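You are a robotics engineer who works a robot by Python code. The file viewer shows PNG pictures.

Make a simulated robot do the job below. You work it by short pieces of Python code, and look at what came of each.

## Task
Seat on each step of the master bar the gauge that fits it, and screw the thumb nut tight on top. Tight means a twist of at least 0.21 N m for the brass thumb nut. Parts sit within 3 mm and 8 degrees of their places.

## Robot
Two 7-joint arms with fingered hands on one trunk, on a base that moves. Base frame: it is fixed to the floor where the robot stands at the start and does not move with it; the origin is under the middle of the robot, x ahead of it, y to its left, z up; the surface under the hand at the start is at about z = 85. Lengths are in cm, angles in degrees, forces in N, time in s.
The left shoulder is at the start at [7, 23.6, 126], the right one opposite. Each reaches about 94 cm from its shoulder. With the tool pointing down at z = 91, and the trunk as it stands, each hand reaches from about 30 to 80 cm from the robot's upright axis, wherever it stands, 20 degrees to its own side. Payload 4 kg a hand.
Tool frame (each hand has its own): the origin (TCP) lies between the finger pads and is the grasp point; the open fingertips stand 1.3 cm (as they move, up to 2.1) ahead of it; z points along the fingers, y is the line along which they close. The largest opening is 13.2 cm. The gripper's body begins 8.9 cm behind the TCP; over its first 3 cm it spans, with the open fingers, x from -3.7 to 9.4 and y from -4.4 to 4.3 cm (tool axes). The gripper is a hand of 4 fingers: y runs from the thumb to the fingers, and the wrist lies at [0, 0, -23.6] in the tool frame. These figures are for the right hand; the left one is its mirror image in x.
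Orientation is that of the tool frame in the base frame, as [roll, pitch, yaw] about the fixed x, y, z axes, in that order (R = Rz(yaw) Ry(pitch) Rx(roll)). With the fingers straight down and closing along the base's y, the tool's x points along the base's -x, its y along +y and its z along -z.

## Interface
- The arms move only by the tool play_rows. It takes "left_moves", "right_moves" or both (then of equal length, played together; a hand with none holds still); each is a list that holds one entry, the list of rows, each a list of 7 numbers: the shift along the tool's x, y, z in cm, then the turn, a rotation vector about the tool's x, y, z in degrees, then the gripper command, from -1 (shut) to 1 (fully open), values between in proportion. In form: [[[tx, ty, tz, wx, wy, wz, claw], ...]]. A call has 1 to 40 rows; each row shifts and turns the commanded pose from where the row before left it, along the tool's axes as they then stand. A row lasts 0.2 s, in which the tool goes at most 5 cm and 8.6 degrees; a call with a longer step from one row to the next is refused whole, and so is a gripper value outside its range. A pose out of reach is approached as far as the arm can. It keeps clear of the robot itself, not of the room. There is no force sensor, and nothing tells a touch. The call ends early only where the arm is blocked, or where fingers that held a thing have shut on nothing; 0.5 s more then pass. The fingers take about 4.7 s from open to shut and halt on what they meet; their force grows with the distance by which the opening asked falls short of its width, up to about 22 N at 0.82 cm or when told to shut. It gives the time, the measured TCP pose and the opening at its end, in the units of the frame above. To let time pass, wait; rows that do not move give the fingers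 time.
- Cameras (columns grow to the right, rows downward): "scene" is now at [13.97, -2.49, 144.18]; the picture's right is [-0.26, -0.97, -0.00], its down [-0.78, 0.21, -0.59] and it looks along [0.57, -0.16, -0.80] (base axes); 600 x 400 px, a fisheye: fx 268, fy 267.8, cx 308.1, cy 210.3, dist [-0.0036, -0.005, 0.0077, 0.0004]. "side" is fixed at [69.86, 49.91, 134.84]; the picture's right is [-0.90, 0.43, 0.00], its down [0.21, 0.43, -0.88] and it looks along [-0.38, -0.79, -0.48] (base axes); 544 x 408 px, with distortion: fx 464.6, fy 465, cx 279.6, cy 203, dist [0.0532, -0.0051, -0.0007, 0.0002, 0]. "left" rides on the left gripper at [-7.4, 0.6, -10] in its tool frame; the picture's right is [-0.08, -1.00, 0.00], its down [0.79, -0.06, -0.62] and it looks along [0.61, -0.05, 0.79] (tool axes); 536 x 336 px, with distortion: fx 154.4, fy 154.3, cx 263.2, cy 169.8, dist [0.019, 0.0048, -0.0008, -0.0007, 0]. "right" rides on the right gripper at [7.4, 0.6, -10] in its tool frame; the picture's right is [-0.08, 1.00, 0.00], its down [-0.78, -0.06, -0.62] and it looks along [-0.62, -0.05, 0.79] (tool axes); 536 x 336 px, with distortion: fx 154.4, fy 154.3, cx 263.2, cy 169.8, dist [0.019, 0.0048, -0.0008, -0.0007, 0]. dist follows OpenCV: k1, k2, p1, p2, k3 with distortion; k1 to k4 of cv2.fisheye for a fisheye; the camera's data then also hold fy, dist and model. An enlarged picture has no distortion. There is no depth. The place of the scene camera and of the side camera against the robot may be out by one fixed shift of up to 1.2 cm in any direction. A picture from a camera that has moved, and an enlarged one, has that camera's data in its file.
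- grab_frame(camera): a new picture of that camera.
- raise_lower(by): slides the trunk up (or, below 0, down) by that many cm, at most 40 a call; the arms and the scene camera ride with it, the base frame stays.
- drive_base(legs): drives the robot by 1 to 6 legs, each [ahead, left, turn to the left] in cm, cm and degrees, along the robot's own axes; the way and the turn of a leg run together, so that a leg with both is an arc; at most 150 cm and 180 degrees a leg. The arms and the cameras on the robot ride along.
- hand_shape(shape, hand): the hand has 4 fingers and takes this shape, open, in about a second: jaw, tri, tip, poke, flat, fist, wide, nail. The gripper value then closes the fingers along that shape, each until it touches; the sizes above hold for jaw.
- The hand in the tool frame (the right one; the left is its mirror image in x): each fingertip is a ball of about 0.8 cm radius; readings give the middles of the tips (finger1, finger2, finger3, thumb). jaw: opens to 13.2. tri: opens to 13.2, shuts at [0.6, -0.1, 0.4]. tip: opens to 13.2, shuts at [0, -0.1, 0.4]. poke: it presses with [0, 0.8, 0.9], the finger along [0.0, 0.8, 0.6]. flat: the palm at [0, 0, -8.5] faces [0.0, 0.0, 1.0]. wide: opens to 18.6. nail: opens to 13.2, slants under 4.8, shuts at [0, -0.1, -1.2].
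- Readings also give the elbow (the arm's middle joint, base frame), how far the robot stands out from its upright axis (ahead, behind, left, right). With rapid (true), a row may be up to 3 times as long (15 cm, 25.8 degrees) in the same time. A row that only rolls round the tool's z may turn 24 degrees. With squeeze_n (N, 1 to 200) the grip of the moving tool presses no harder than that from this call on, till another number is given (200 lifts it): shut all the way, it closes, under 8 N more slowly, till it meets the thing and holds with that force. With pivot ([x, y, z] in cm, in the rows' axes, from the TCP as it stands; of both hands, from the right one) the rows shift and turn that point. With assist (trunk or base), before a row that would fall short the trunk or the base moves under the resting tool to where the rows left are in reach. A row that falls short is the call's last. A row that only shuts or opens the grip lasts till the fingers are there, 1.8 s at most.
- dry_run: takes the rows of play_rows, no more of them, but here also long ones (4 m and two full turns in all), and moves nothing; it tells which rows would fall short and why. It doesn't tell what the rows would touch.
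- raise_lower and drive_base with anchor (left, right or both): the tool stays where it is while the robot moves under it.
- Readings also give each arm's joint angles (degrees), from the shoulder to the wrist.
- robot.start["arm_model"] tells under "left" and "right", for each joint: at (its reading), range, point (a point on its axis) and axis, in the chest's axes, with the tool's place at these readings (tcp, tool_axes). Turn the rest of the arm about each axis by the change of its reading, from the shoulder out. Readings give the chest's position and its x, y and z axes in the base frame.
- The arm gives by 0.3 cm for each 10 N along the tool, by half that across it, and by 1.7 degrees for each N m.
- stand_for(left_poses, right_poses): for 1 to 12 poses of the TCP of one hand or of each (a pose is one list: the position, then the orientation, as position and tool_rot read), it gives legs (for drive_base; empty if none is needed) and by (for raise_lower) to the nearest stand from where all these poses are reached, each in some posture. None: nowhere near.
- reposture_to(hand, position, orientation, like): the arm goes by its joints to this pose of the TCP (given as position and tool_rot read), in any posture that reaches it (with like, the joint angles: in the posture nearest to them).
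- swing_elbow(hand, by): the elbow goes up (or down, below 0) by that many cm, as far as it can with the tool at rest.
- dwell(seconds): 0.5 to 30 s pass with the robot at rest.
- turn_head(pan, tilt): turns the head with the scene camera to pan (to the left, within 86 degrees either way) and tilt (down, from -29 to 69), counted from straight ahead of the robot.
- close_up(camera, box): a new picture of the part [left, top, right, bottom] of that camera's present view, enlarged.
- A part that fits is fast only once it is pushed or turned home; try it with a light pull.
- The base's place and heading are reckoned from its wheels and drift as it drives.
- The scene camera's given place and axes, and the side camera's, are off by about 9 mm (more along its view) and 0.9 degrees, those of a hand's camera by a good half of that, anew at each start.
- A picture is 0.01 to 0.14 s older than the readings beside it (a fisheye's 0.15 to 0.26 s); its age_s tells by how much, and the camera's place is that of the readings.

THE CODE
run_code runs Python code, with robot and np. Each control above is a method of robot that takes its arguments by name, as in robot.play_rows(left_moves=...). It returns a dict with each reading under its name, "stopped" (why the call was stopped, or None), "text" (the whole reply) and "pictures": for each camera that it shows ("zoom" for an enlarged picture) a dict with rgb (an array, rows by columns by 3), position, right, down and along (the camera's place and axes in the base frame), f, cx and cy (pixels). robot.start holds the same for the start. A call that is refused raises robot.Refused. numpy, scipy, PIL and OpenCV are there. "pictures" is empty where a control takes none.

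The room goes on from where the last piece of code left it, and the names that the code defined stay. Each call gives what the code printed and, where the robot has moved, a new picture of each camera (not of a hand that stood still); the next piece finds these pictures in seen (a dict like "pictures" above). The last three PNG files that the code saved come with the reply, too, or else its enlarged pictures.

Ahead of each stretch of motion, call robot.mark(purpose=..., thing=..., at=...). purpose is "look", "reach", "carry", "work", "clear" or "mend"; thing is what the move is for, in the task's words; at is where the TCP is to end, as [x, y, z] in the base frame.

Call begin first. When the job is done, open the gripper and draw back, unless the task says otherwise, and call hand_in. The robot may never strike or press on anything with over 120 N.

Request:
begin()

```text
The code runs in /workdir/runs/start0.
time_s: 0.0
left_position: [40.76, 5.14, 122.54]
left_tool_rot: [179.9, 0.0, -179.9]
left_grip_width: 13.19
left_shape: jaw
left_fingertips: [[-2.3, 7.44, 0.53], [0.0, 7.36, 0.51], [2.28, 7.37, 0.5], [-0.05, -7.64, 0.31]]
left_joint angles: [139.9, 20.2, -98.6, 108.7, -83.7, 47.0, -92.4]
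left_elbow: [29.13, 32.45, 151.08]
right_position: [48.01, -46.06, 116.02]
right_tool_rot: [179.9, -0.1, 180.0]
right_grip_width: 13.2
right_shape: jaw
right_fingertips: [[2.29, 7.38, 0.51], [0.05, 7.37, 0.49], [-2.34, 7.3, 0.46], [-0.04, -7.62, 0.42]]
right_joint angles: [-17.9, 136.5, 15.1, 97.4, -73.1, 41.9, 27.9]
right_elbow: [17.54, -46.87, 149.5]
trunk travel left (down, up): [-73.9, 20.1]
robot x, y, heading: [-0.25, -0.12, -0.2]
stands out: [53.3, 28.8, 38.7, 55.0]
chest position: [0.48, -0.18, 126.01]
chest axes: [[1.0, 0.0, -0.0029], [0.0, 1.0, 0.0012], [0.0029, -0.0012, 1.0]]
head pan, tilt: [-15.2, 53.4]
at 0 s; pictures: scene, right, left, side
```

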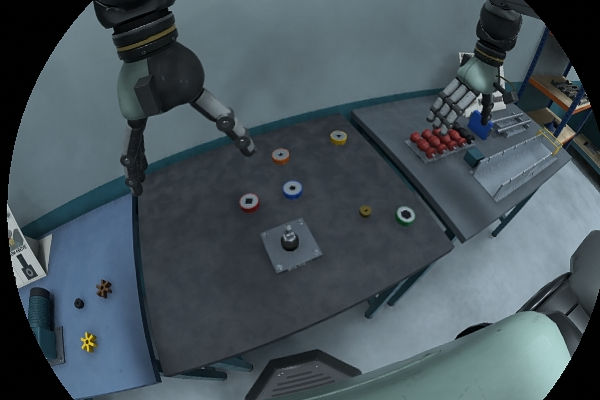

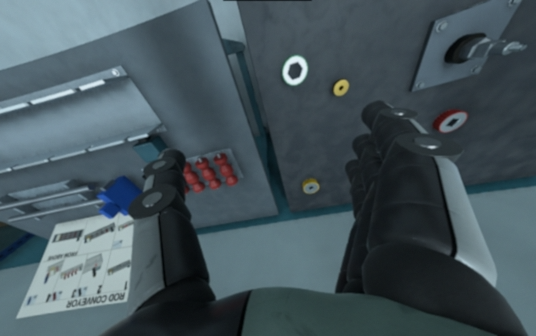

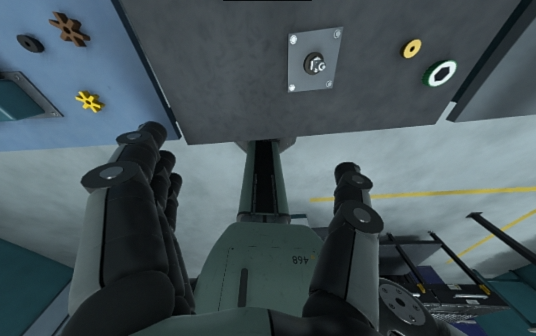

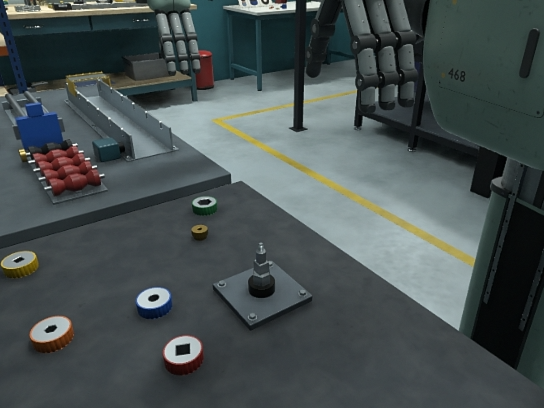

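```python
import numpy as np, cv2
from PIL import Image
print(robot.start.keys())
for k,v in robot.start['pictures'].items():
    print(k, {a:(b if a!='rgb' else b.shape) for a,b in v.items()})
r=robot.close_up(camera='side', box=[216,232,310,326])
print({a:(b if a!='rgb' else b.shape) for a,b in r['pictures']['zoom'].items()})
r2=robot.close_up(camera='scene', box=[255,210,325,280])
print(robot.start['arm_model'])
```

```text
dict_keys(['stopped', 'text', 'time_s', 'left_position', 'left_tool_rot', 'left_grip_width', 'left_shape', 'left_fingertips', 'left_joint angles', 'left_elbow', 'right_position', 'right_tool_rot', 'right_grip_width', 'right_shape', 'right_fingertips', 'right_joint angles', 'right_elbow', 'trunk travel left (down, up)', 'robot x, y, heading', 'stands out', 'chest position', 'chest axes', 'head pan, tilt', 'pictures', 'arm_model'])
scene {'position': array([ 13.97,  -2.49, 144.18]), 'right': array([-2.620e-01, -9.651e-01, -4.000e-04]), 'down': array([-0.7765,  0.2111, -0.5937]), 'along': array([ 0.573 , -0.1553, -0.8047]), 'f': 268.0, 'cx': 308.1, 'cy': 210.3, 'fy': 267.8, 'dist': array([-0.0036, -0.005 ,  0.0077,  0.0004]), 'model': 'fisheye', 'age_s': 0.205, 'rgb': (400, 600, 3)}
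right {'position': array([ 40.56, -45.43, 125.92]), 'right': array([7.79e-02, 9.97e-01, 3.00e-04]), 'down': array([ 0.7858, -0.0616,  0.6154]), 'along': array([ 0.6135, -0.0477, -0.7882]), 'f': 154.4, 'cx': 263.2, 'cy': 169.8, 'fy': 154.3, 'dist': array([ 0.019 ,  0.0048, -0.0008, -0.0007,  0.    ]), 'model': 'radial', 'age_s': 0.035, 'rgb': (336, 536, 3)}
left {'position': array([ 48.08,   5.72, 132.7 ]), 'right': array([ 0.0772, -0.9971, -0.0015]), 'down': array([-0.7842, -0.0617,  0.6175]), 'along': array([-0.6158, -0.0466, -0.7865]), 'f': 154.4, 'cx': 263.2, 'cy': 169.8, 'fy': 154.3, 'dist': array([ 0.019 ,  0.0048, -0.0008, -0.0007,  0.    ]), 'model': 'radial', 'age_s': 0.044, 'rgb': (336, 536, 3)}
side {'position': array([ 69.86,  49.91, 134.84]), 'right': array([-0.9025,  0.4307,  0.    ]), 'down': array([ 0.2055,  0.4306, -0.8788]), 'along': array([-0.3785, -0.7931, -0.4771]), 'f': 464.6, 'cx': 279.6, 'cy': 203.0, 'fy': 465.0, 'dist': array([ 0.0532, -0.0051, -0.0007,  0.0002,  0.    ]), 'model': 'radial', 'age_s': 0.04, 'rgb': (408, 544, 3)}
{'position': array([ 69.86,  49.91, 134.84]), 'right': array([-0.9025,  0.4307,  0.    ]), 'down': array([ 0.2055,  0.4306, -0.8788]), 'along': array([-0.3785, -0.7931, -0.4771]), 'f': 2034.0, 'cx': 344.5, 'cy': -127.0, 'age_s': 0.04, 'rgb': (410, 544, 3)}
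{'left': {'at': [139.88, 20.17, -98.64, 108.72, -83.65, 47.0, -92.39], 'range': [[-66.0, 170.0], [-23.0, 147.0], [-147.0, 147.0], [2.0, 144.0], [-84.0, 84.0], [-115.0, 115.0], [-172.0, 172.0]], 'point': [[6.63, 16.38, 0.03], [6.63, 23.7, 0.02], [12.91, 27.31, 7.51], [28.62, 32.8, 25.52], [34.19, 5.16, 25.77], [39.95, 5.4, 20.44], [39.97, 5.39, 14.94]], 'axis': [[0.0, -1.0, 0.0012], [-0.7666, 0.0008, 0.6421], [-0.6027, -0.3457, -0.7192], [0.7247, 0.1401, -0.6747], [-0.678, -0.0297, -0.7344], [-0.0421, 0.9991, -0.0015], [-0.0046, 0.0013, 1.0]], 'slides': [False, False, False, False, False, False, False], 'tcp': [40.06, 5.37, -3.19], 'tool_axes': [[-1.0, -0.0004, -0.0046], [-0.0004, 1.0, -0.0013], [0.0046, -0.0013, -1.0]]}, 'right': {'at': [-17.93, 136.53, 15.09, 97.42, -73.08, 41.88, 27.92], 'range': [[-66.0, 170.0], [-23.0, 147.0], [-147.0, 147.0], [2.0, 144.0], [-84.0, 84.0], [-115.0, 115.0], [-172.0, 172.0]], 'point': [[6.63, -16.07, 0.07], [6.63, -23.4, 0.08], [8.94, -30.56, 7.29], [17.38, -46.67, 23.72], [44.73, -41.0, 19.87], [47.21, -45.64, 14.05], [47.24, -45.65, 8.55]], 'axis': [[0.0, -1.0, 0.0012], [-0.9523, 0.0004, 0.3051], [0.2215, -0.6871, 0.692], [-0.0453, 0.7016, 0.7111], [0.3453, -0.657, 0.6702], [0.8836, 0.4682, 0.0036], [0.0048, -0.0014, -1.0]], 'slides': [False, False, False, False, False, False, False], 'tcp': [47.32, -45.67, -9.59], 'tool_axes': [[-1.0, 0.0, -0.0048], [0.0, 1.0, -0.0014], [0.0048, -0.0014, -1.0]]}}
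at 0 s; pictures: 002_zoom.png, 003_zoom.png
```

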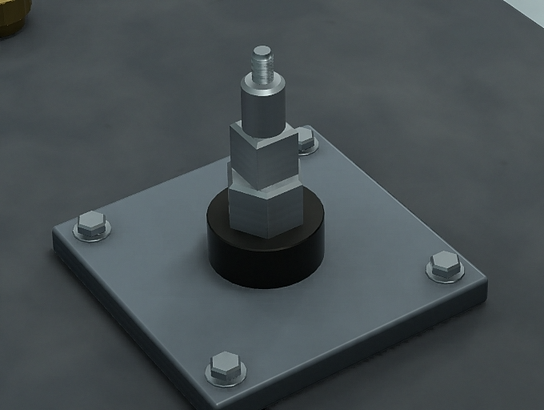

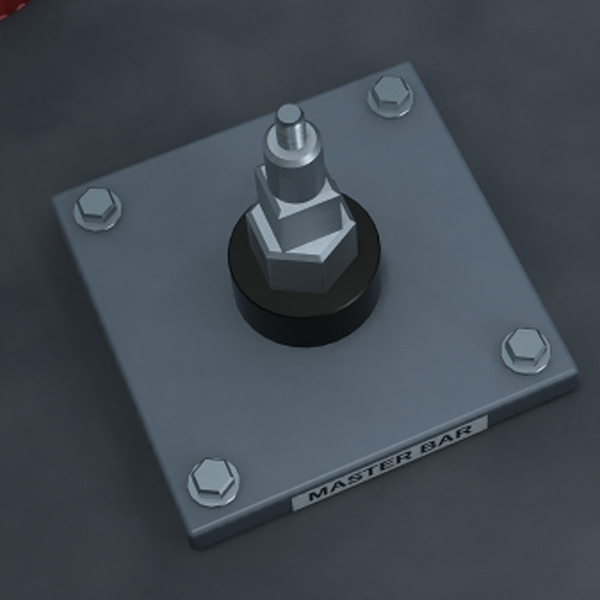

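```python
import os
def zoom(cam, cx, cy, half, hy=None):
    hy = hy or half
    r=robot.close_up(camera=cam, box=[cx-half,cy-hy,cx+half,cy+hy])
    return r['pictures']['zoom']
sc={'red':(249,203),'blue':(292.5,189),'orange':(280.5,156),'yellow':(339,138),'green':(405.5,215),'nut':(365.5,211)}
sd={'red':(184,354),'blue':(154,302),'orange':(52,333),'yellow':(21,264),'green':(204.5,206),'nut':(200,232)}
Zsc={k:zoom('scene',*v,20) for k,v in sc.items()}
Zsd={k:zoom('side',max(v[0],32),v[1],32,24) for k,v in sd.items()}
def sheet(Z,name,cols=3):
    ims=[z['rgb'] for z in Z]
    h=max(i.shape[0] for i in ims); w=max(i.shape[1] for i in ims)
    rows=(len(ims)+cols-1)//cols
    S=np.zeros((rows*h,cols*w,3),np.uint8)
    for n,i in enumerate(ims):
        S[(n//cols)*h:(n//cols)*h+i.shape[0],(n%cols)*w:(n%cols)*w+i.shape[1]]=i
    Image.fromarray(S).save(name)
sheet(list(Zsc.values()),'sc.png'); sheet(list(Zsd.values()),'sd.png')
for k in sc: print(k,Zsc[k]['rgb'].shape,Zsc[k]['f'],Zsc[k]['cx'],Zsc[k]['cy'],Zsc[k]['along'],Zsd[k]['rgb'].shape,Zsd[k]['f'],Zsd[k]['along'])
```

```text
red (600, 600, 3) 2238.2 805.8 363.1 [ 0.573  -0.1553 -0.8047] (410, 544, 3) 3973.0 [-0.3785 -0.7931 -0.4771]
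blue (600, 600, 3) 2238.2 432.3 480.4 [ 0.573  -0.1553 -0.8047] (410, 544, 3) 3978.6 [-0.3785 -0.7931 -0.4771]
orange (600, 600, 3) 2238.2 538.2 766.3 [ 0.573  -0.1553 -0.8047] (410, 544, 3) 3998.8 [-0.3785 -0.7931 -0.4771]
yellow (600, 600, 3) 2238.2 29.6 928.5 [ 0.573  -0.1553 -0.8047] (410, 544, 3) 3998.8 [-0.3785 -0.7931 -0.4771]
green (600, 600, 3) 2238.2 -559.1 257.7 [ 0.573  -0.1553 -0.8047] (410, 544, 3) 3963.0 [-0.3785 -0.7931 -0.4771]
nut (600, 600, 3) 2238.2 -191.0 293.9 [ 0.573  -0.1553 -0.8047] (410, 544, 3) 3968.0 [-0.3785 -0.7931 -0.4771]
at 0 s; pictures: sc.png, sd.png
```

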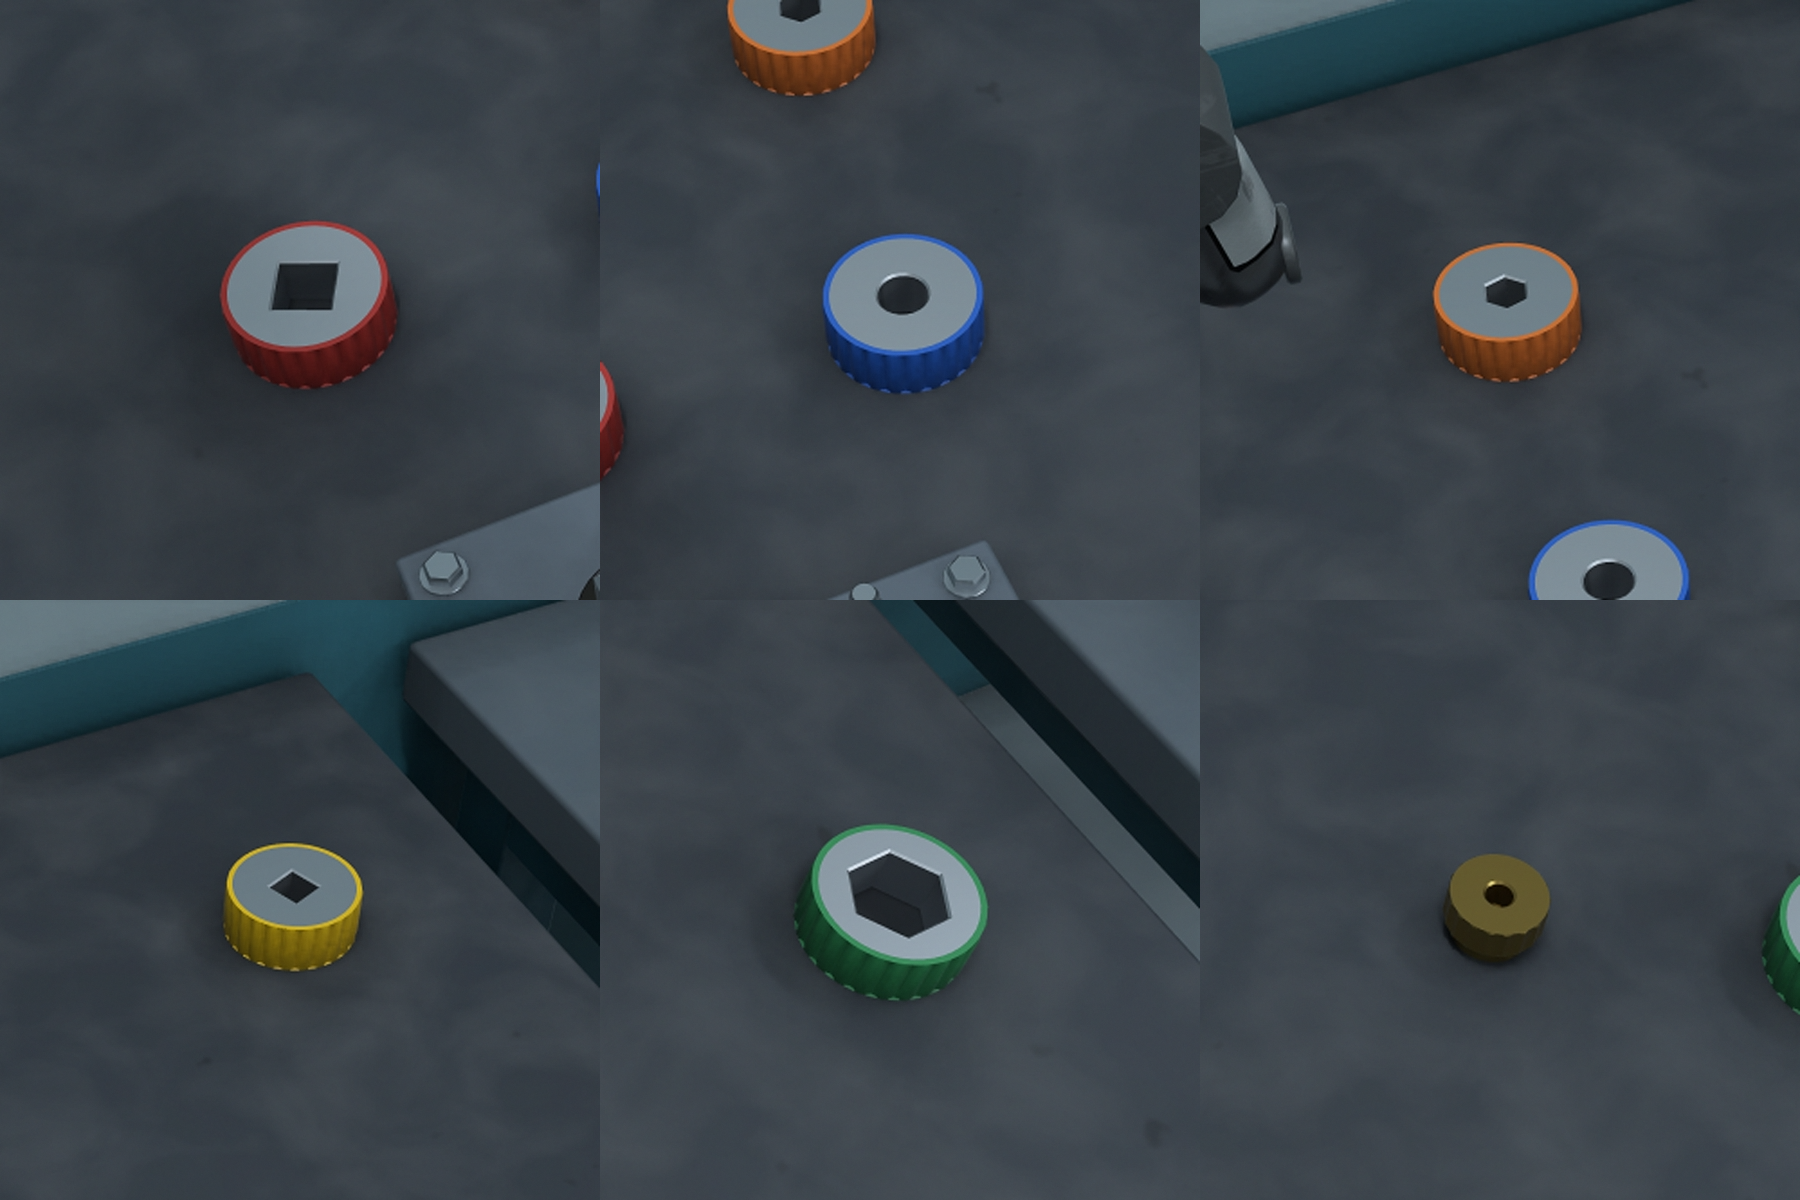

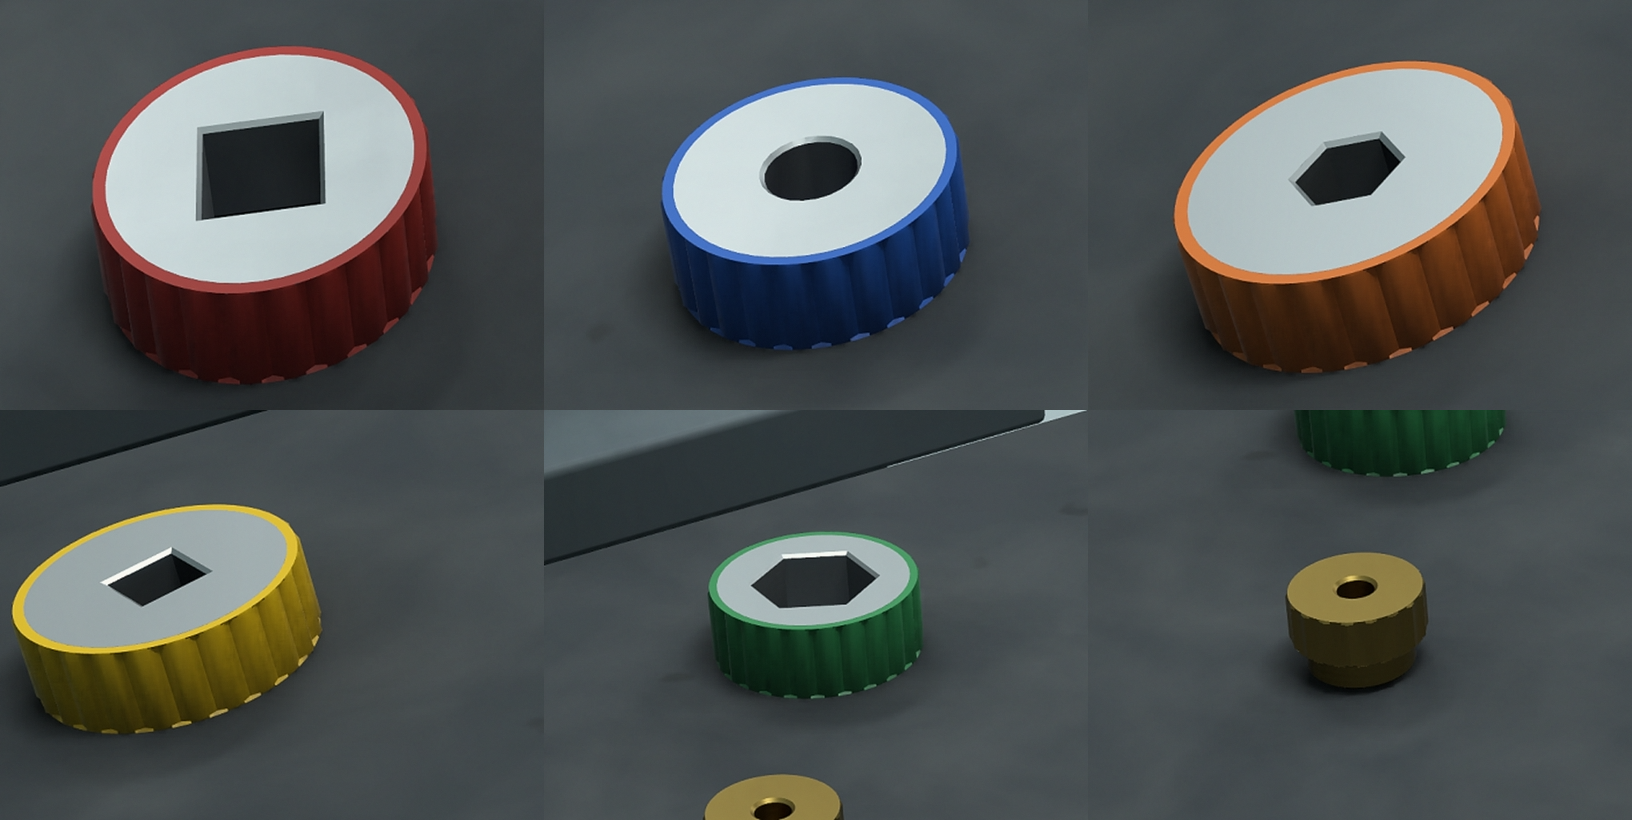

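```python
def ray(P,u,v):
    d=P['along']+P['right']*(u-P['cx'])/P['f']+P['down']*(v-P['cy'])/P['f']
    return P['position'],d/np.linalg.norm(d)
def onz(P,u,v,z):
    o,d=ray(P,u,v); return o+d*(z-o[2])/d[2]
def proj(P,X):
    X=np.asarray(X,float)-P['position']
    w=X@P['along']
    return np.stack([P['cx']+P['f']*(X@P['right'])/w,P['cy']+P['f']*(X@P['down'])/w],-1)
def tri(obs):
    A=np.zeros((3,3));b=np.zeros(3)
    for P,u,v in obs:
        o,d=ray(P,u,v);M=np.eye(3)-np.outer(d,d);A+=M;b+=M@o
    X=np.linalg.solve(A,b)
    return X,[np.linalg.norm(np.cross(X-ray(*ob)[0],ray(*ob)[1])) for ob in obs]
def save(z,name,s=1,box=None):
    im=z['rgb'] if isinstance(z,dict) else z
    if box: im=im[box[1]:box[3],box[0]:box[2]]
    if s!=1: im=cv2.resize(im,None,fx=s,fy=s,interpolation=cv2.INTER_CUBIC)
    Image.fromarray(im).save(name)
Bsd=zoom('side',262,270,40,30)
Bsc=zoom('scene',290,238,20)
Psd=r['pictures']['zoom'];Psc=r2['pictures']['zoom']
Bl=zoom('left',315,60,40)
Br=zoom('right',470,48,60,46)
for B in (Bsd,Bsc,Bl,Br): print(B['rgb'].shape,B['f'],B['cx'],B['cy'])
save(Bsd,'a.png',2); save(Bsc,'b.png',3,[150,130,450,450]); sheet([Bl,Br],'c.png',2)
```

```text
(410, 544, 3) 3160.8 391.4 -249.9
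(600, 600, 3) 2238.2 453.9 64.7
(332, 536, 3) 660.9 48.6 627.0
(332, 536, 3) 571.2 -445.0 588.9
at 0 s; pictures: a.png, b.png, c.png
```

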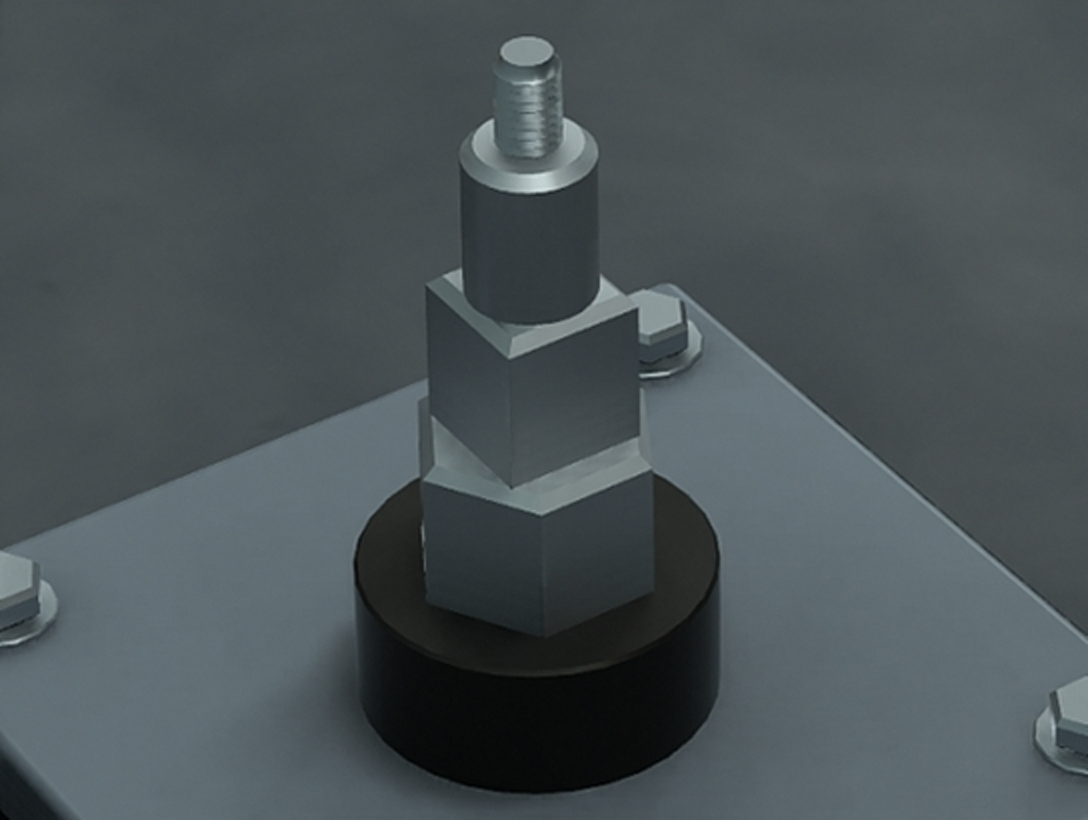

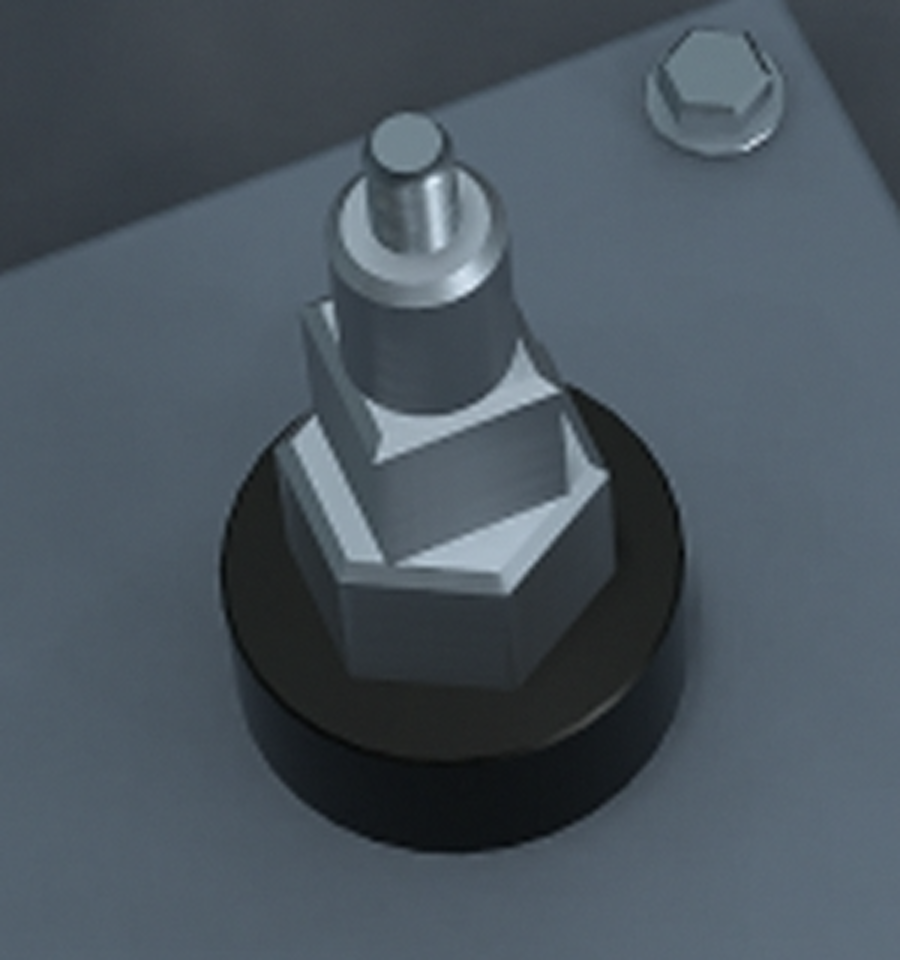

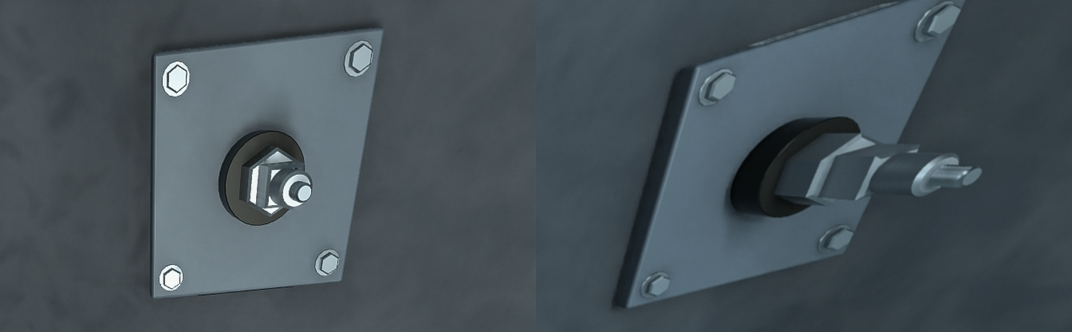

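```python
Zr={'green':zoom('right',295,70,32,20),'nut':zoom('right',341,88,32,20),'red':zoom('right',451,122,32,20),'yellow':zoom('right',311,186,32,20)}
Zl={'green':zoom('left',440,74,36,22),'nut':zoom('left',412,49,32,20)}
sheet(list(Zr.values())+list(Zl.values()),'c.png',2)
for z in list(Zr.values())+list(Zl.values()): print(z['f'])
Bl=zoom('left',315,60,58,36); 
Br=zoom('right',470,46,74,46)
save(Bl,'a.png',3,[120,0,420,332]);save(Br,'b.png',3,[60,0,480,332])
print(tri([(Bsd,526/2,50/2),(Bsc,150+408/3,130+142/3)]))
```

```text
1304.7
1290.3
1292.9
1280.1
1164.9
1290.3
Traceback (most recent call last):
  File "code4", line 7, in <module>
    Br=zoom('right',470,46,74,46)
  File "code2", line 5, in zoom
    r=robot.close_up(camera=cam, box=[cx-half,cy-hy,cx+half,cy+hy])
Refused: 544 is not a number from 0 to 536
at 0 s; pictures: c.png
```

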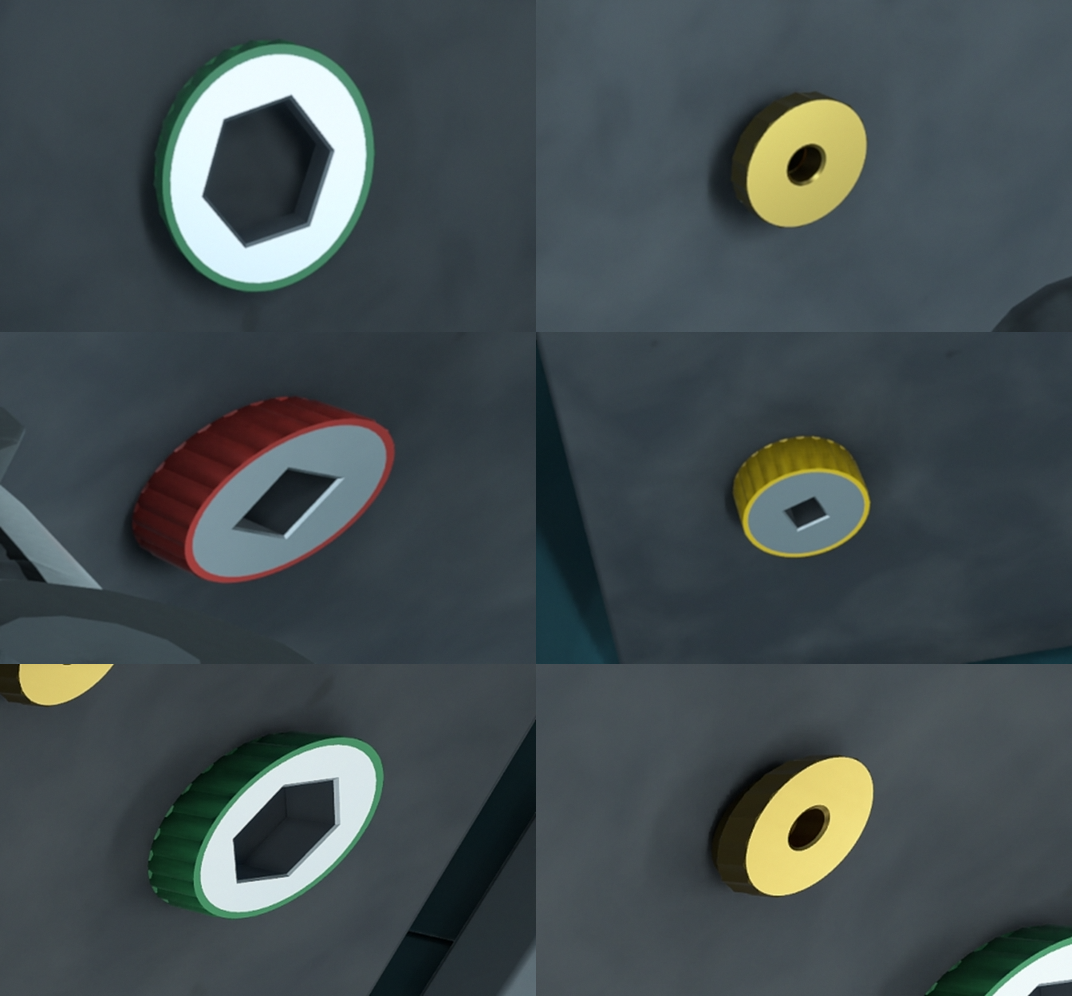

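```python
from scipy import ndimage as ndi
from scipy.optimize import least_squares
from scipy.spatial.transform import Rotation as Rot
def disc_edge(z,seed,thr=None,ch='min'):
    im=z['rgb'].astype(float)
    g=im.min(2) if ch=='min' else im[...,0]
    g=ndi.gaussian_filter(g,0.7)
    v=g[int(seed[1]),int(seed[0])]
    t=thr if thr else v*0.72
    lab,n=ndi.label(g>t)
    m=lab==lab[int(seed[1]),int(seed[0])]
    mf=ndi.binary_fill_holes(m)
    up=cv2.resize(g*ndi.binary_dilation(mf,iterations=2),None,fx=4,fy=4,interpolation=cv2.INTER_LINEAR)
    cs,_=cv2.findContours((up>t).astype(np.uint8),cv2.RETR_EXTERNAL,cv2.CHAIN_APPROX_NONE)
    c=max(cs,key=len)[:,0,:].astype(float)
    c=(c+0.5)/4-0.5
    return c[::max(1,len(c)//120)]
def circ(p):
    A=np.c_[2*p[:,0],2*p[:,1],np.ones(len(p))];b=(p[:,:2]**2).sum(1)
    s=np.linalg.lstsq(A,b,rcond=None)[0];R=np.sqrt(s[2]+s[0]**2+s[1]**2)
    return s[:2],R,np.std(np.linalg.norm(p[:,:2]-s[:2],axis=1)-R)
seeds={('sc','red'):(250,290),('sc','blue'):(250,295),('sc','orange'):(260,292),('sc','yellow'):(250,285),('sc','green'):(232,285),
('sd','red'):(150,190),('sd','blue'):(170,190),('sd','orange'):(150,210),('sd','yellow'):(60,195),('sd','green'):(190,175),
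('r','green'):(190,150),('r','red'):(215,215),('r','yellow'):(230,185),('l','green'):(218,215)}
ZZ={'sc':Zsc,'sd':Zsd,'r':Zr,'l':Zl}
E={}
for (c,k),s in seeds.items():
    E[c,k]=disc_edge(ZZ[c][k],s)
for c,s in {'sc':(270,290),'sd':(225,180),'r':(230,180),'l':(230,190)}.items():
    z=ZZ[c]['nut']
    E[c,'nut']=disc_edge(z,s,thr=z['rgb'][s[1],s[0],0]*0.8,ch='r')
for (c,k),e in sorted(E.items(),key=lambda t:t[0][1]):
    p=np.array([onz(ZZ[c][k],u,v,87) for u,v in e])
    print(c,k,[np.round(a,3) for a in circ(p)])
Bl=zoom('left',315,60,58,36); 
Br=zoom('right',462,46,74,46)
save(Bl,'a.png',3,[120,0,420,332]);save(Br,'b.png',3,[60,0,500,332])
print(tri([(Bsd,526/2,50/2),(Bsc,150+408/3,130+142/3)]))
```

```text
sc blue [array([ 63.44 , -11.345]), np.float64(2.495), np.float64(0.008)]
sd blue [array([ 63.062, -10.156]), np.float64(2.421), np.float64(0.005)]
sc green [array([ 46.309, -39.147]), np.float64(2.493), np.float64(0.008)]
sd green [array([ 46.401, -37.148]), np.float64(2.417), np.float64(0.007)]
r green [array([ 44.918, -39.002]), np.float64(2.445), np.float64(0.003)]
l green [array([ 45.548, -38.543]), np.float64(2.444), np.float64(0.006)]
sc nut [array([ 50.62, -28.56]), np.float64(1.574), np.float64(0.015)]
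sd nut [array([ 50.6  , -26.853]), np.float64(1.521), np.float64(0.009)]
r nut [array([ 48.984, -28.534]), np.float64(1.529), np.float64(0.005)]
l nut [array([ 49.826, -28.121]), np.float64(1.541), np.float64(0.005)]
sc orange [array([ 78.465, -10.895]), np.float64(2.548), np.float64(0.018)]
sd orange [array([77.563, -9.794]), np.float64(2.433), np.float64(0.004)]
sc red [array([62.051,  1.422]), np.float64(2.517), np.float64(0.011)]
sd red [array([61.763,  2.306]), np.float64(2.427), np.float64(0.003)]
r red [array([59.629,  0.797]), np.float64(2.434), np.float64(0.006)]
sc yellow [array([ 82.971, -32.243]), np.float64(2.545), np.float64(0.024)]
sd yellow [array([ 81.798, -30.544]), np.float64(2.431), np.float64(0.006)]
r yellow [array([ 80.252, -31.618]), np.float64(2.476), np.float64(0.01)]
(array([46.48345977, -6.56586375, 94.70038574]), [np.float64(0.3232150204913799), np.float64(0.3232150204913735)])
at 0 s; pictures: a.png, b.png
```

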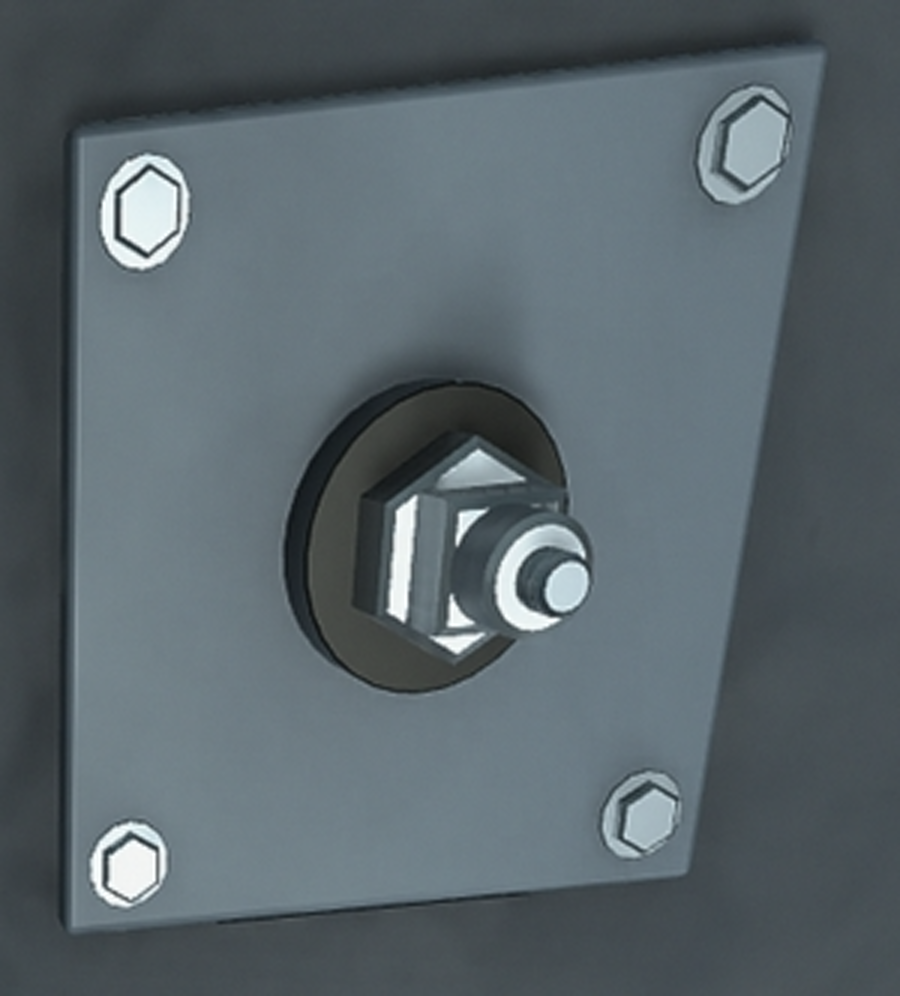

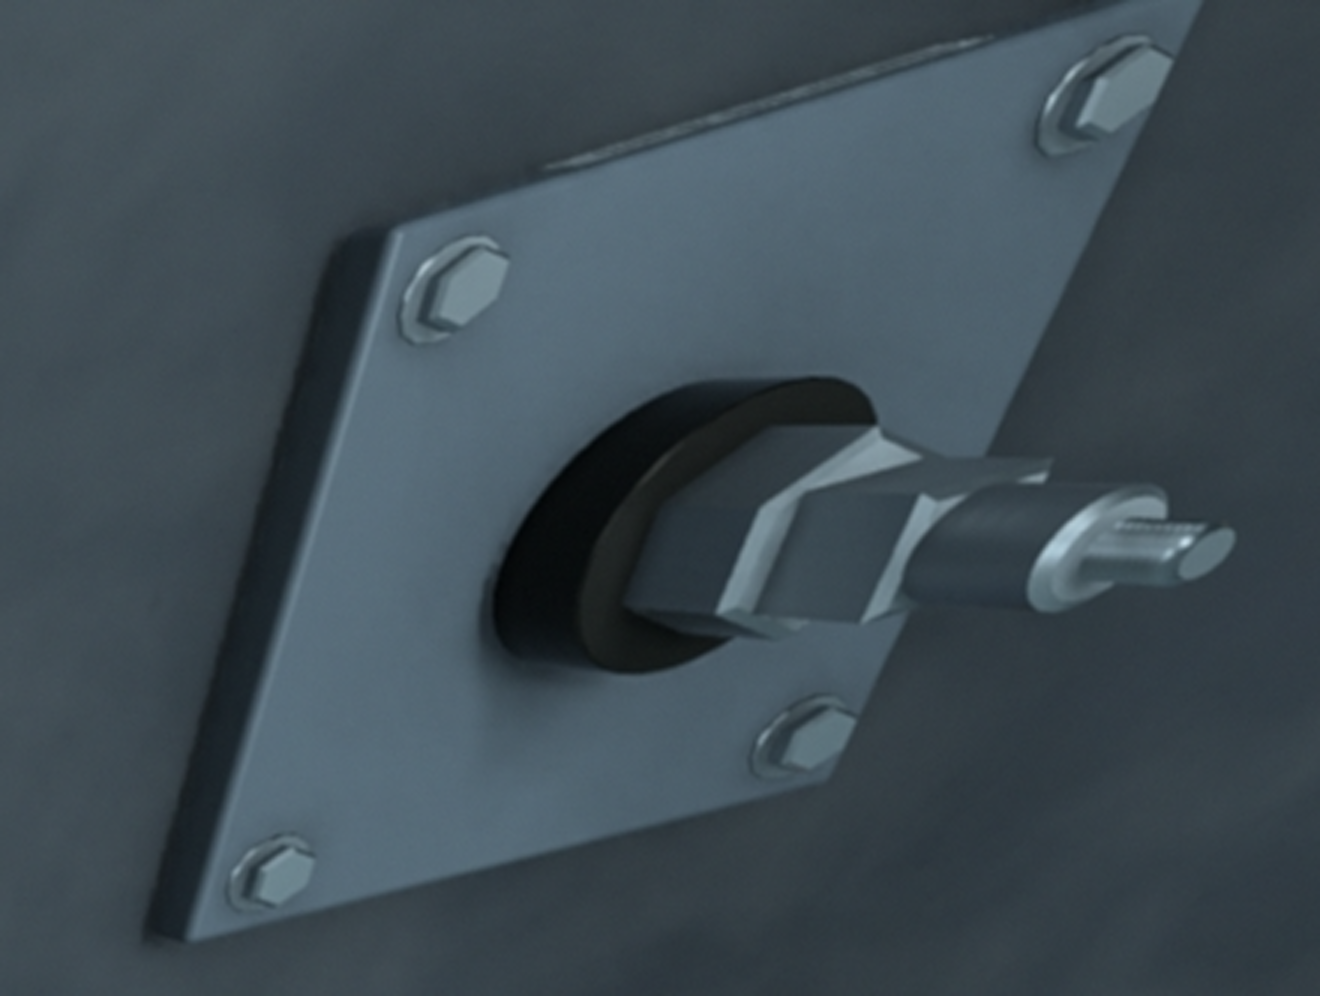

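```python
def Rc(P): 
    M=np.stack([P['right'],P['down'],P['along']],1);U,S,Vt=np.linalg.svd(M);return U@Vt
def corr(P,c):
    R=Rc(P);R2=R@Rot.from_rotvec(np.radians(c[3:])).as_matrix()
    Q=dict(P);Q['position']=P['position']+R@c[:3];Q['right'],Q['down'],Q['along']=R2.T
    return Q
def onzs(P,uv,z):
    uv=np.atleast_2d(np.asarray(uv,float))
    d=P['along']+np.outer((uv[:,0]-P['cx'])/P['f'],P['right'])+np.outer((uv[:,1]-P['cy'])/P['f'],P['down'])
    return P['position']+d*((z-P['position'][2])/d[:,2])[:,None]
def px(u,v,s=1,o=(0,0)): return (o[0]+(u+.5)/s-.5,o[1]+(v+.5)/s-.5)
OBS=[] # cam, picture, name, uv
for (c,k),e in E.items():
    P=ZZ[c][k];cc,R,_=circ(onzs(P,e,87));OBS.append((c,P,k,proj(P,[*cc,87])))
for n,uv in {'bpp':(96,204),'bpm':(392,91),'bmp':(213,476),'bmm':(527,346)}.items(): OBS.append(('sc',Psc,n,uv))
for n,uv in {'bpm':(91,221),'bpp':(225,363),'bmp':(445,261)}.items(): OBS.append(('sd',Psd,n,uv))
for n,uv in {'bpp':(148,210),'bpm':(756,141),'bmp':(131,868),'bmm':(648,819),'stud':(567,586)}.items(): OBS.append(('l',Bl,n,px(*uv,3,(120,0))))
for n,uv in {'bmm':(474,287),'bmp':(1130,89),'bpm':(285,876),'bpp':(822,738),'stud':(1207,553)}.items(): OBS.append(('r',Br,n,px(*uv,3,(60,0))))
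OBS.append(('sd',Bsd,'stud',px(526,50,2)));OBS.append(('sc',Bsc,'stud',px(408,142,3,(150,130))))
cams=['sc','sd','r','l']
def BA(OBS,extra=None,verbose=True):
    names=sorted({o[2] for o in OBS})
    X0=[tri([(o[1],*o[3]) for o in OBS if o[2]==n])[0] for n in names]
    def unpack(p): return {c:p[6*i:6*i+6] for i,c in enumerate(cams)},{n:p[24+3*i:27+3*i] for i,n in enumerate(names)}
    def res(p):
        C,X=unpack(p);out=[]
        for o in OBS:
            c,P,n,uv=o[:4]
            Q=corr(P,C[c]);d=(X[n]-Q['position'])@Q['along']
            out+=list((proj(Q,X[n])-uv)/P['f']*d/(o[4] if len(o)>4 else 0.03))
        for c in cams:
            s=(0.9,0.6) if c in('sc','sd') else (0.3,0.35)
            out+=list(C[c][:3]/s[0])+list(C[c][3:]/s[1])
        zs=np.array([X[k][2] for k in('red','blue','green','orange','yellow')]);out+=list((zs-zs.mean())/0.02)
        b=np.array([X[k] for k in('bpp','bpm','bmp','bmm')]);out+=list((b[:,2]-b[:,2].mean())/0.02)
        out+=list((b.mean(0)-X['stud'])[:2]/0.02)
        if extra: out+=list(extra(C,X))
        return np.array(out)
    s=least_squares(res,np.r_[np.zeros(24),np.ravel(X0)])
    C,X=unpack(s.x);sC,sX=unpack(np.sqrt(np.diag(np.linalg.inv(s.jac.T@s.jac))))
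    if verbose:
        print('cost',2*s.cost,len(s.fun)-len(s.x))
        for c in C: print(c,C[c].round(2),sC[c].round(2))
        for n in X: print(n,X[n].round(2),sX[n].round(2))
        for i,o in enumerate(OBS):
            if np.abs(s.fun[2*i:2*i+2]).max()>2: print('res',i,o[0],o[2],s.fun[2*i:2*i+2].round(1))
    return C,X
C,X=BA(OBS)
```

```text
cost 22.660991794673972 52
sc [ 0.04  0.07  0.16 -0.54  0.07 -0.07] [0.27 0.27 0.29 0.1  0.16 0.16]
sd [ 0.49 -0.73  0.01  0.11 -0.11 -0.24] [0.33 0.3  0.49 0.09 0.18 0.12]
r [-0.05  0.23  0.05 -0.43 -0.21  0.8 ] [0.28 0.23 0.22 0.11 0.16 0.16]
l [-0.09  0.02  0.21 -0.14  0.44 -0.09] [0.25 0.22 0.22 0.16 0.15 0.17]
blue [ 62.42 -11.26  86.93] [0.25 0.22 0.38]
bmm [ 41.74 -12.26  86.62] [0.22 0.21 0.37]
bmp [40.13 -2.73 86.62] [0.22 0.23 0.37]
bpm [ 51.3  -10.65  86.61] [0.22 0.21 0.37]
bpp [49.66 -1.1  86.61] [0.22 0.23 0.38]
green [ 45.56 -38.88  86.93] [0.23 0.26 0.38]
nut [ 49.8  -28.36  86.92] [0.22 0.23 0.37]
orange [ 77.14 -10.78  86.93] [0.32 0.24 0.38]
red [61.06  1.38 86.92] [0.25 0.25 0.38]
stud [45.71 -6.7  95.19] [0.21 0.21 0.33]
yellow [ 81.52 -31.82  86.93] [0.34 0.27 0.38]
at 0 s; pictures: none, as the robot has not moved
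```

```python
Qsd=corr(Bsd,C['sd']);Qsc=corr(Bsc,C['sc'])
ax=X['stud'][:2]
def polyfit(ptsd,ptsc,n,z0):
    ob=[(Qsd,px(*p,2)) for p in ptsd]+[(Qsc,px(*p,3,(150,130))) for p in ptsc]
    a0=[np.degrees(np.arctan2(*(onzs(P,uv,z0)[0,:2]-ax)[::-1])) for P,uv in ob]
    k=np.round((np.array(a0)-a0[0])/(360/n))
    def f(p):
        return np.concatenate([proj(P,[ax[0]+p[0]*np.cos(np.radians(p[1]+kk*360/n)),ax[1]+p[0]*np.sin(np.radians(p[1]+kk*360/n)),p[2]])-uv for (P,uv),kk in zip(ob,k)])
    s=least_squares(f,[1.5,a0[0],z0]);print('R %.3f AF %.3f corner %.2f z %.3f'%(s.x[0],2*s.x[0]*np.cos(np.pi/n),s.x[1]%(360/n),s.x[2]),np.abs(s.fun).max().round(1))
polyfit([(427,600),(546,637),(654,591)],[(352,677),(517,688),(616,570)],6,88)
polyfit([(424,481),(543,516),(653,470)],[(339,583),(511,593),(610,475),(276,449)],6,89.8)
polyfit([(431,414),(512,487),(640,436)],[(388,563),(567,493)],4,90)
polyfit([(426,286),(510,359),(638,307)],[(374,463),(560,393),(300,312)],4,91.8)
def axz(u,v):
    o,d=ray(Qsd,*px(u,v,2));t=((ax-o[:2])@d[:2])/(d[:2]@d[:2]);p=o+t*d;return p[2].round(3),np.linalg.norm(p[:2]-ax).round(3)
print('round',axz(459,156),axz(598,154),'top',axz(472,145),axz(585,145),'stud',axz(494,100),axz(562,100),axz(501,50),axz(553,50),'collar',axz(355,563),axz(720,557))
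def topview(P,c,z,half=3.2,n=512):
    g=(np.arange(n)-(n-1)/2)*2*half/n
    xx,yy=np.meshgrid(g,-g)
    uv=proj(P,np.stack([xx+c[0],yy+c[1],np.full_like(xx,z)],-1)).astype(np.float32)
    return {'rgb':cv2.remap(P['rgb'],uv[...,0],uv[...,1],cv2.INTER_CUBIC)}
def hole_edge(z,seed,fr=0.88):
    g=ndi.gaussian_filter(z['rgb'].astype(float).min(2),0.6);v=g[int(seed[1]),int(seed[0])]
    lab,n=ndi.label((g>v*fr)&(g<v*(2-fr)));m=lab==lab[int(seed[1]),int(seed[0])]
    h=ndi.binary_fill_holes(m)&~m
    cs,_=cv2.findContours(h.astype(np.uint8),cv2.RETR_EXTERNAL,cv2.CHAIN_APPROX_NONE)
    return max(cs,key=len)[:,0,:].astype(float)
def fitpoly(p,n):
    c=p[:,:2].mean(0);best=None
    for a0 in np.arange(0,360/n,15):
        def f(q):
            d=p[:,:2]-q[:2];an=np.radians(q[3]+180/n+np.arange(n)*360/n)
            return (d@np.array([np.cos(an),np.sin(an)])).max(1)-q[2]/2
        s=least_squares(f,[*c,2,a0],loss='soft_l1',f_scale=0.02)
        if best is None or s.cost<best.cost: best=s
    q=best.x;q[3]%=360/n
    return q.round(3),np.std(best.fun).round(3)
for (c,k),s in sorted(seeds.items(),key=lambda t:t[0][1]):
    P=corr(ZZ[c][k],C[c]);p=onzs(P,hole_edge(P,s),86.93)
    n={'green':6,'orange':6,'red':4,'yellow':4}.get(k)
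    print(c,k,fitpoly(p,n) if n else circ(p), 'disc',circ(onzs(P,E[c,k],86.93))[1].round(3))
sheet([topview(corr(Zsd[k],C['sd']),X[k],86.93) for k in sc],'a.png')
```

```text
R 1.564 AF 2.710 corner 9.90 z 87.939 1.3
R 1.567 AF 2.714 corner 10.13 z 89.729 1.0
R 1.260 AF 1.782 corner 54.68 z 89.891 1.5
R 1.273 AF 1.800 corner 54.97 z 91.745 1.3
round (np.float64(93.774), np.float64(0.804)) (np.float64(93.755), np.float64(0.813)) top (np.float64(93.921), np.float64(0.65)) (np.float64(93.883), np.float64(0.663)) stud (np.float64(94.537), np.float64(0.383)) (np.float64(94.515), np.float64(0.405)) (np.float64(95.225), np.float64(0.289)) (np.float64(95.208), np.float64(0.31)) collar (np.float64(87.951), np.float64(2.184)) (np.float64(87.896), np.float64(2.223))
sc blue (array([ 62.39561358, -11.24252469]), np.float64(0.9017194463003124), np.float64(0.044428334171577606)) disc 2.459
sd blue (array([ 62.40983783, -11.23880146]), np.float64(0.9102391686669378), np.float64(0.04226022442240885)) disc 2.461
sc green (array([ 45.553, -38.852,   2.942,  41.868]), np.float64(0.016)) disc 2.466
sd green (array([ 45.542, -38.854,   2.928,  41.71 ]), np.float64(0.055)) disc 2.462
r green (array([ 45.563, -38.889,   2.97 ,  41.808]), np.float64(0.007)) disc 2.463
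l green (array([ 45.561, -38.853,   2.947,  41.72 ]), np.float64(0.009)) disc 2.459
sc orange (array([ 77.135, -10.772,   1.594,  51.065]), np.float64(0.041)) disc 2.501
sd orange (array([ 77.119, -10.766,   1.576,  51.34 ]), np.float64(0.039)) disc 2.469
sc red (array([60.993,  1.395,  1.943, 29.621]), np.float64(0.028)) disc 2.483
sd red (array([61.05 ,  1.394,  2.051, 30.192]), np.float64(0.006)) disc 2.467
r red (array([61.052,  1.349,  2.053, 30.35 ]), np.float64(0.018)) disc 2.484
sc yellow (array([ 81.517, -31.805,   1.54 ,  75.52 ]), np.float64(0.019)) disc 2.494
sd yellow (array([ 81.515, -31.82 ,   1.55 ,  75.87 ]), np.float64(0.012)) disc 2.467
r yellow (array([ 81.529, -31.798,   1.547,  75.868]), np.float64(0.035)) disc 2.526
at 0 s; pictures: a.png
```

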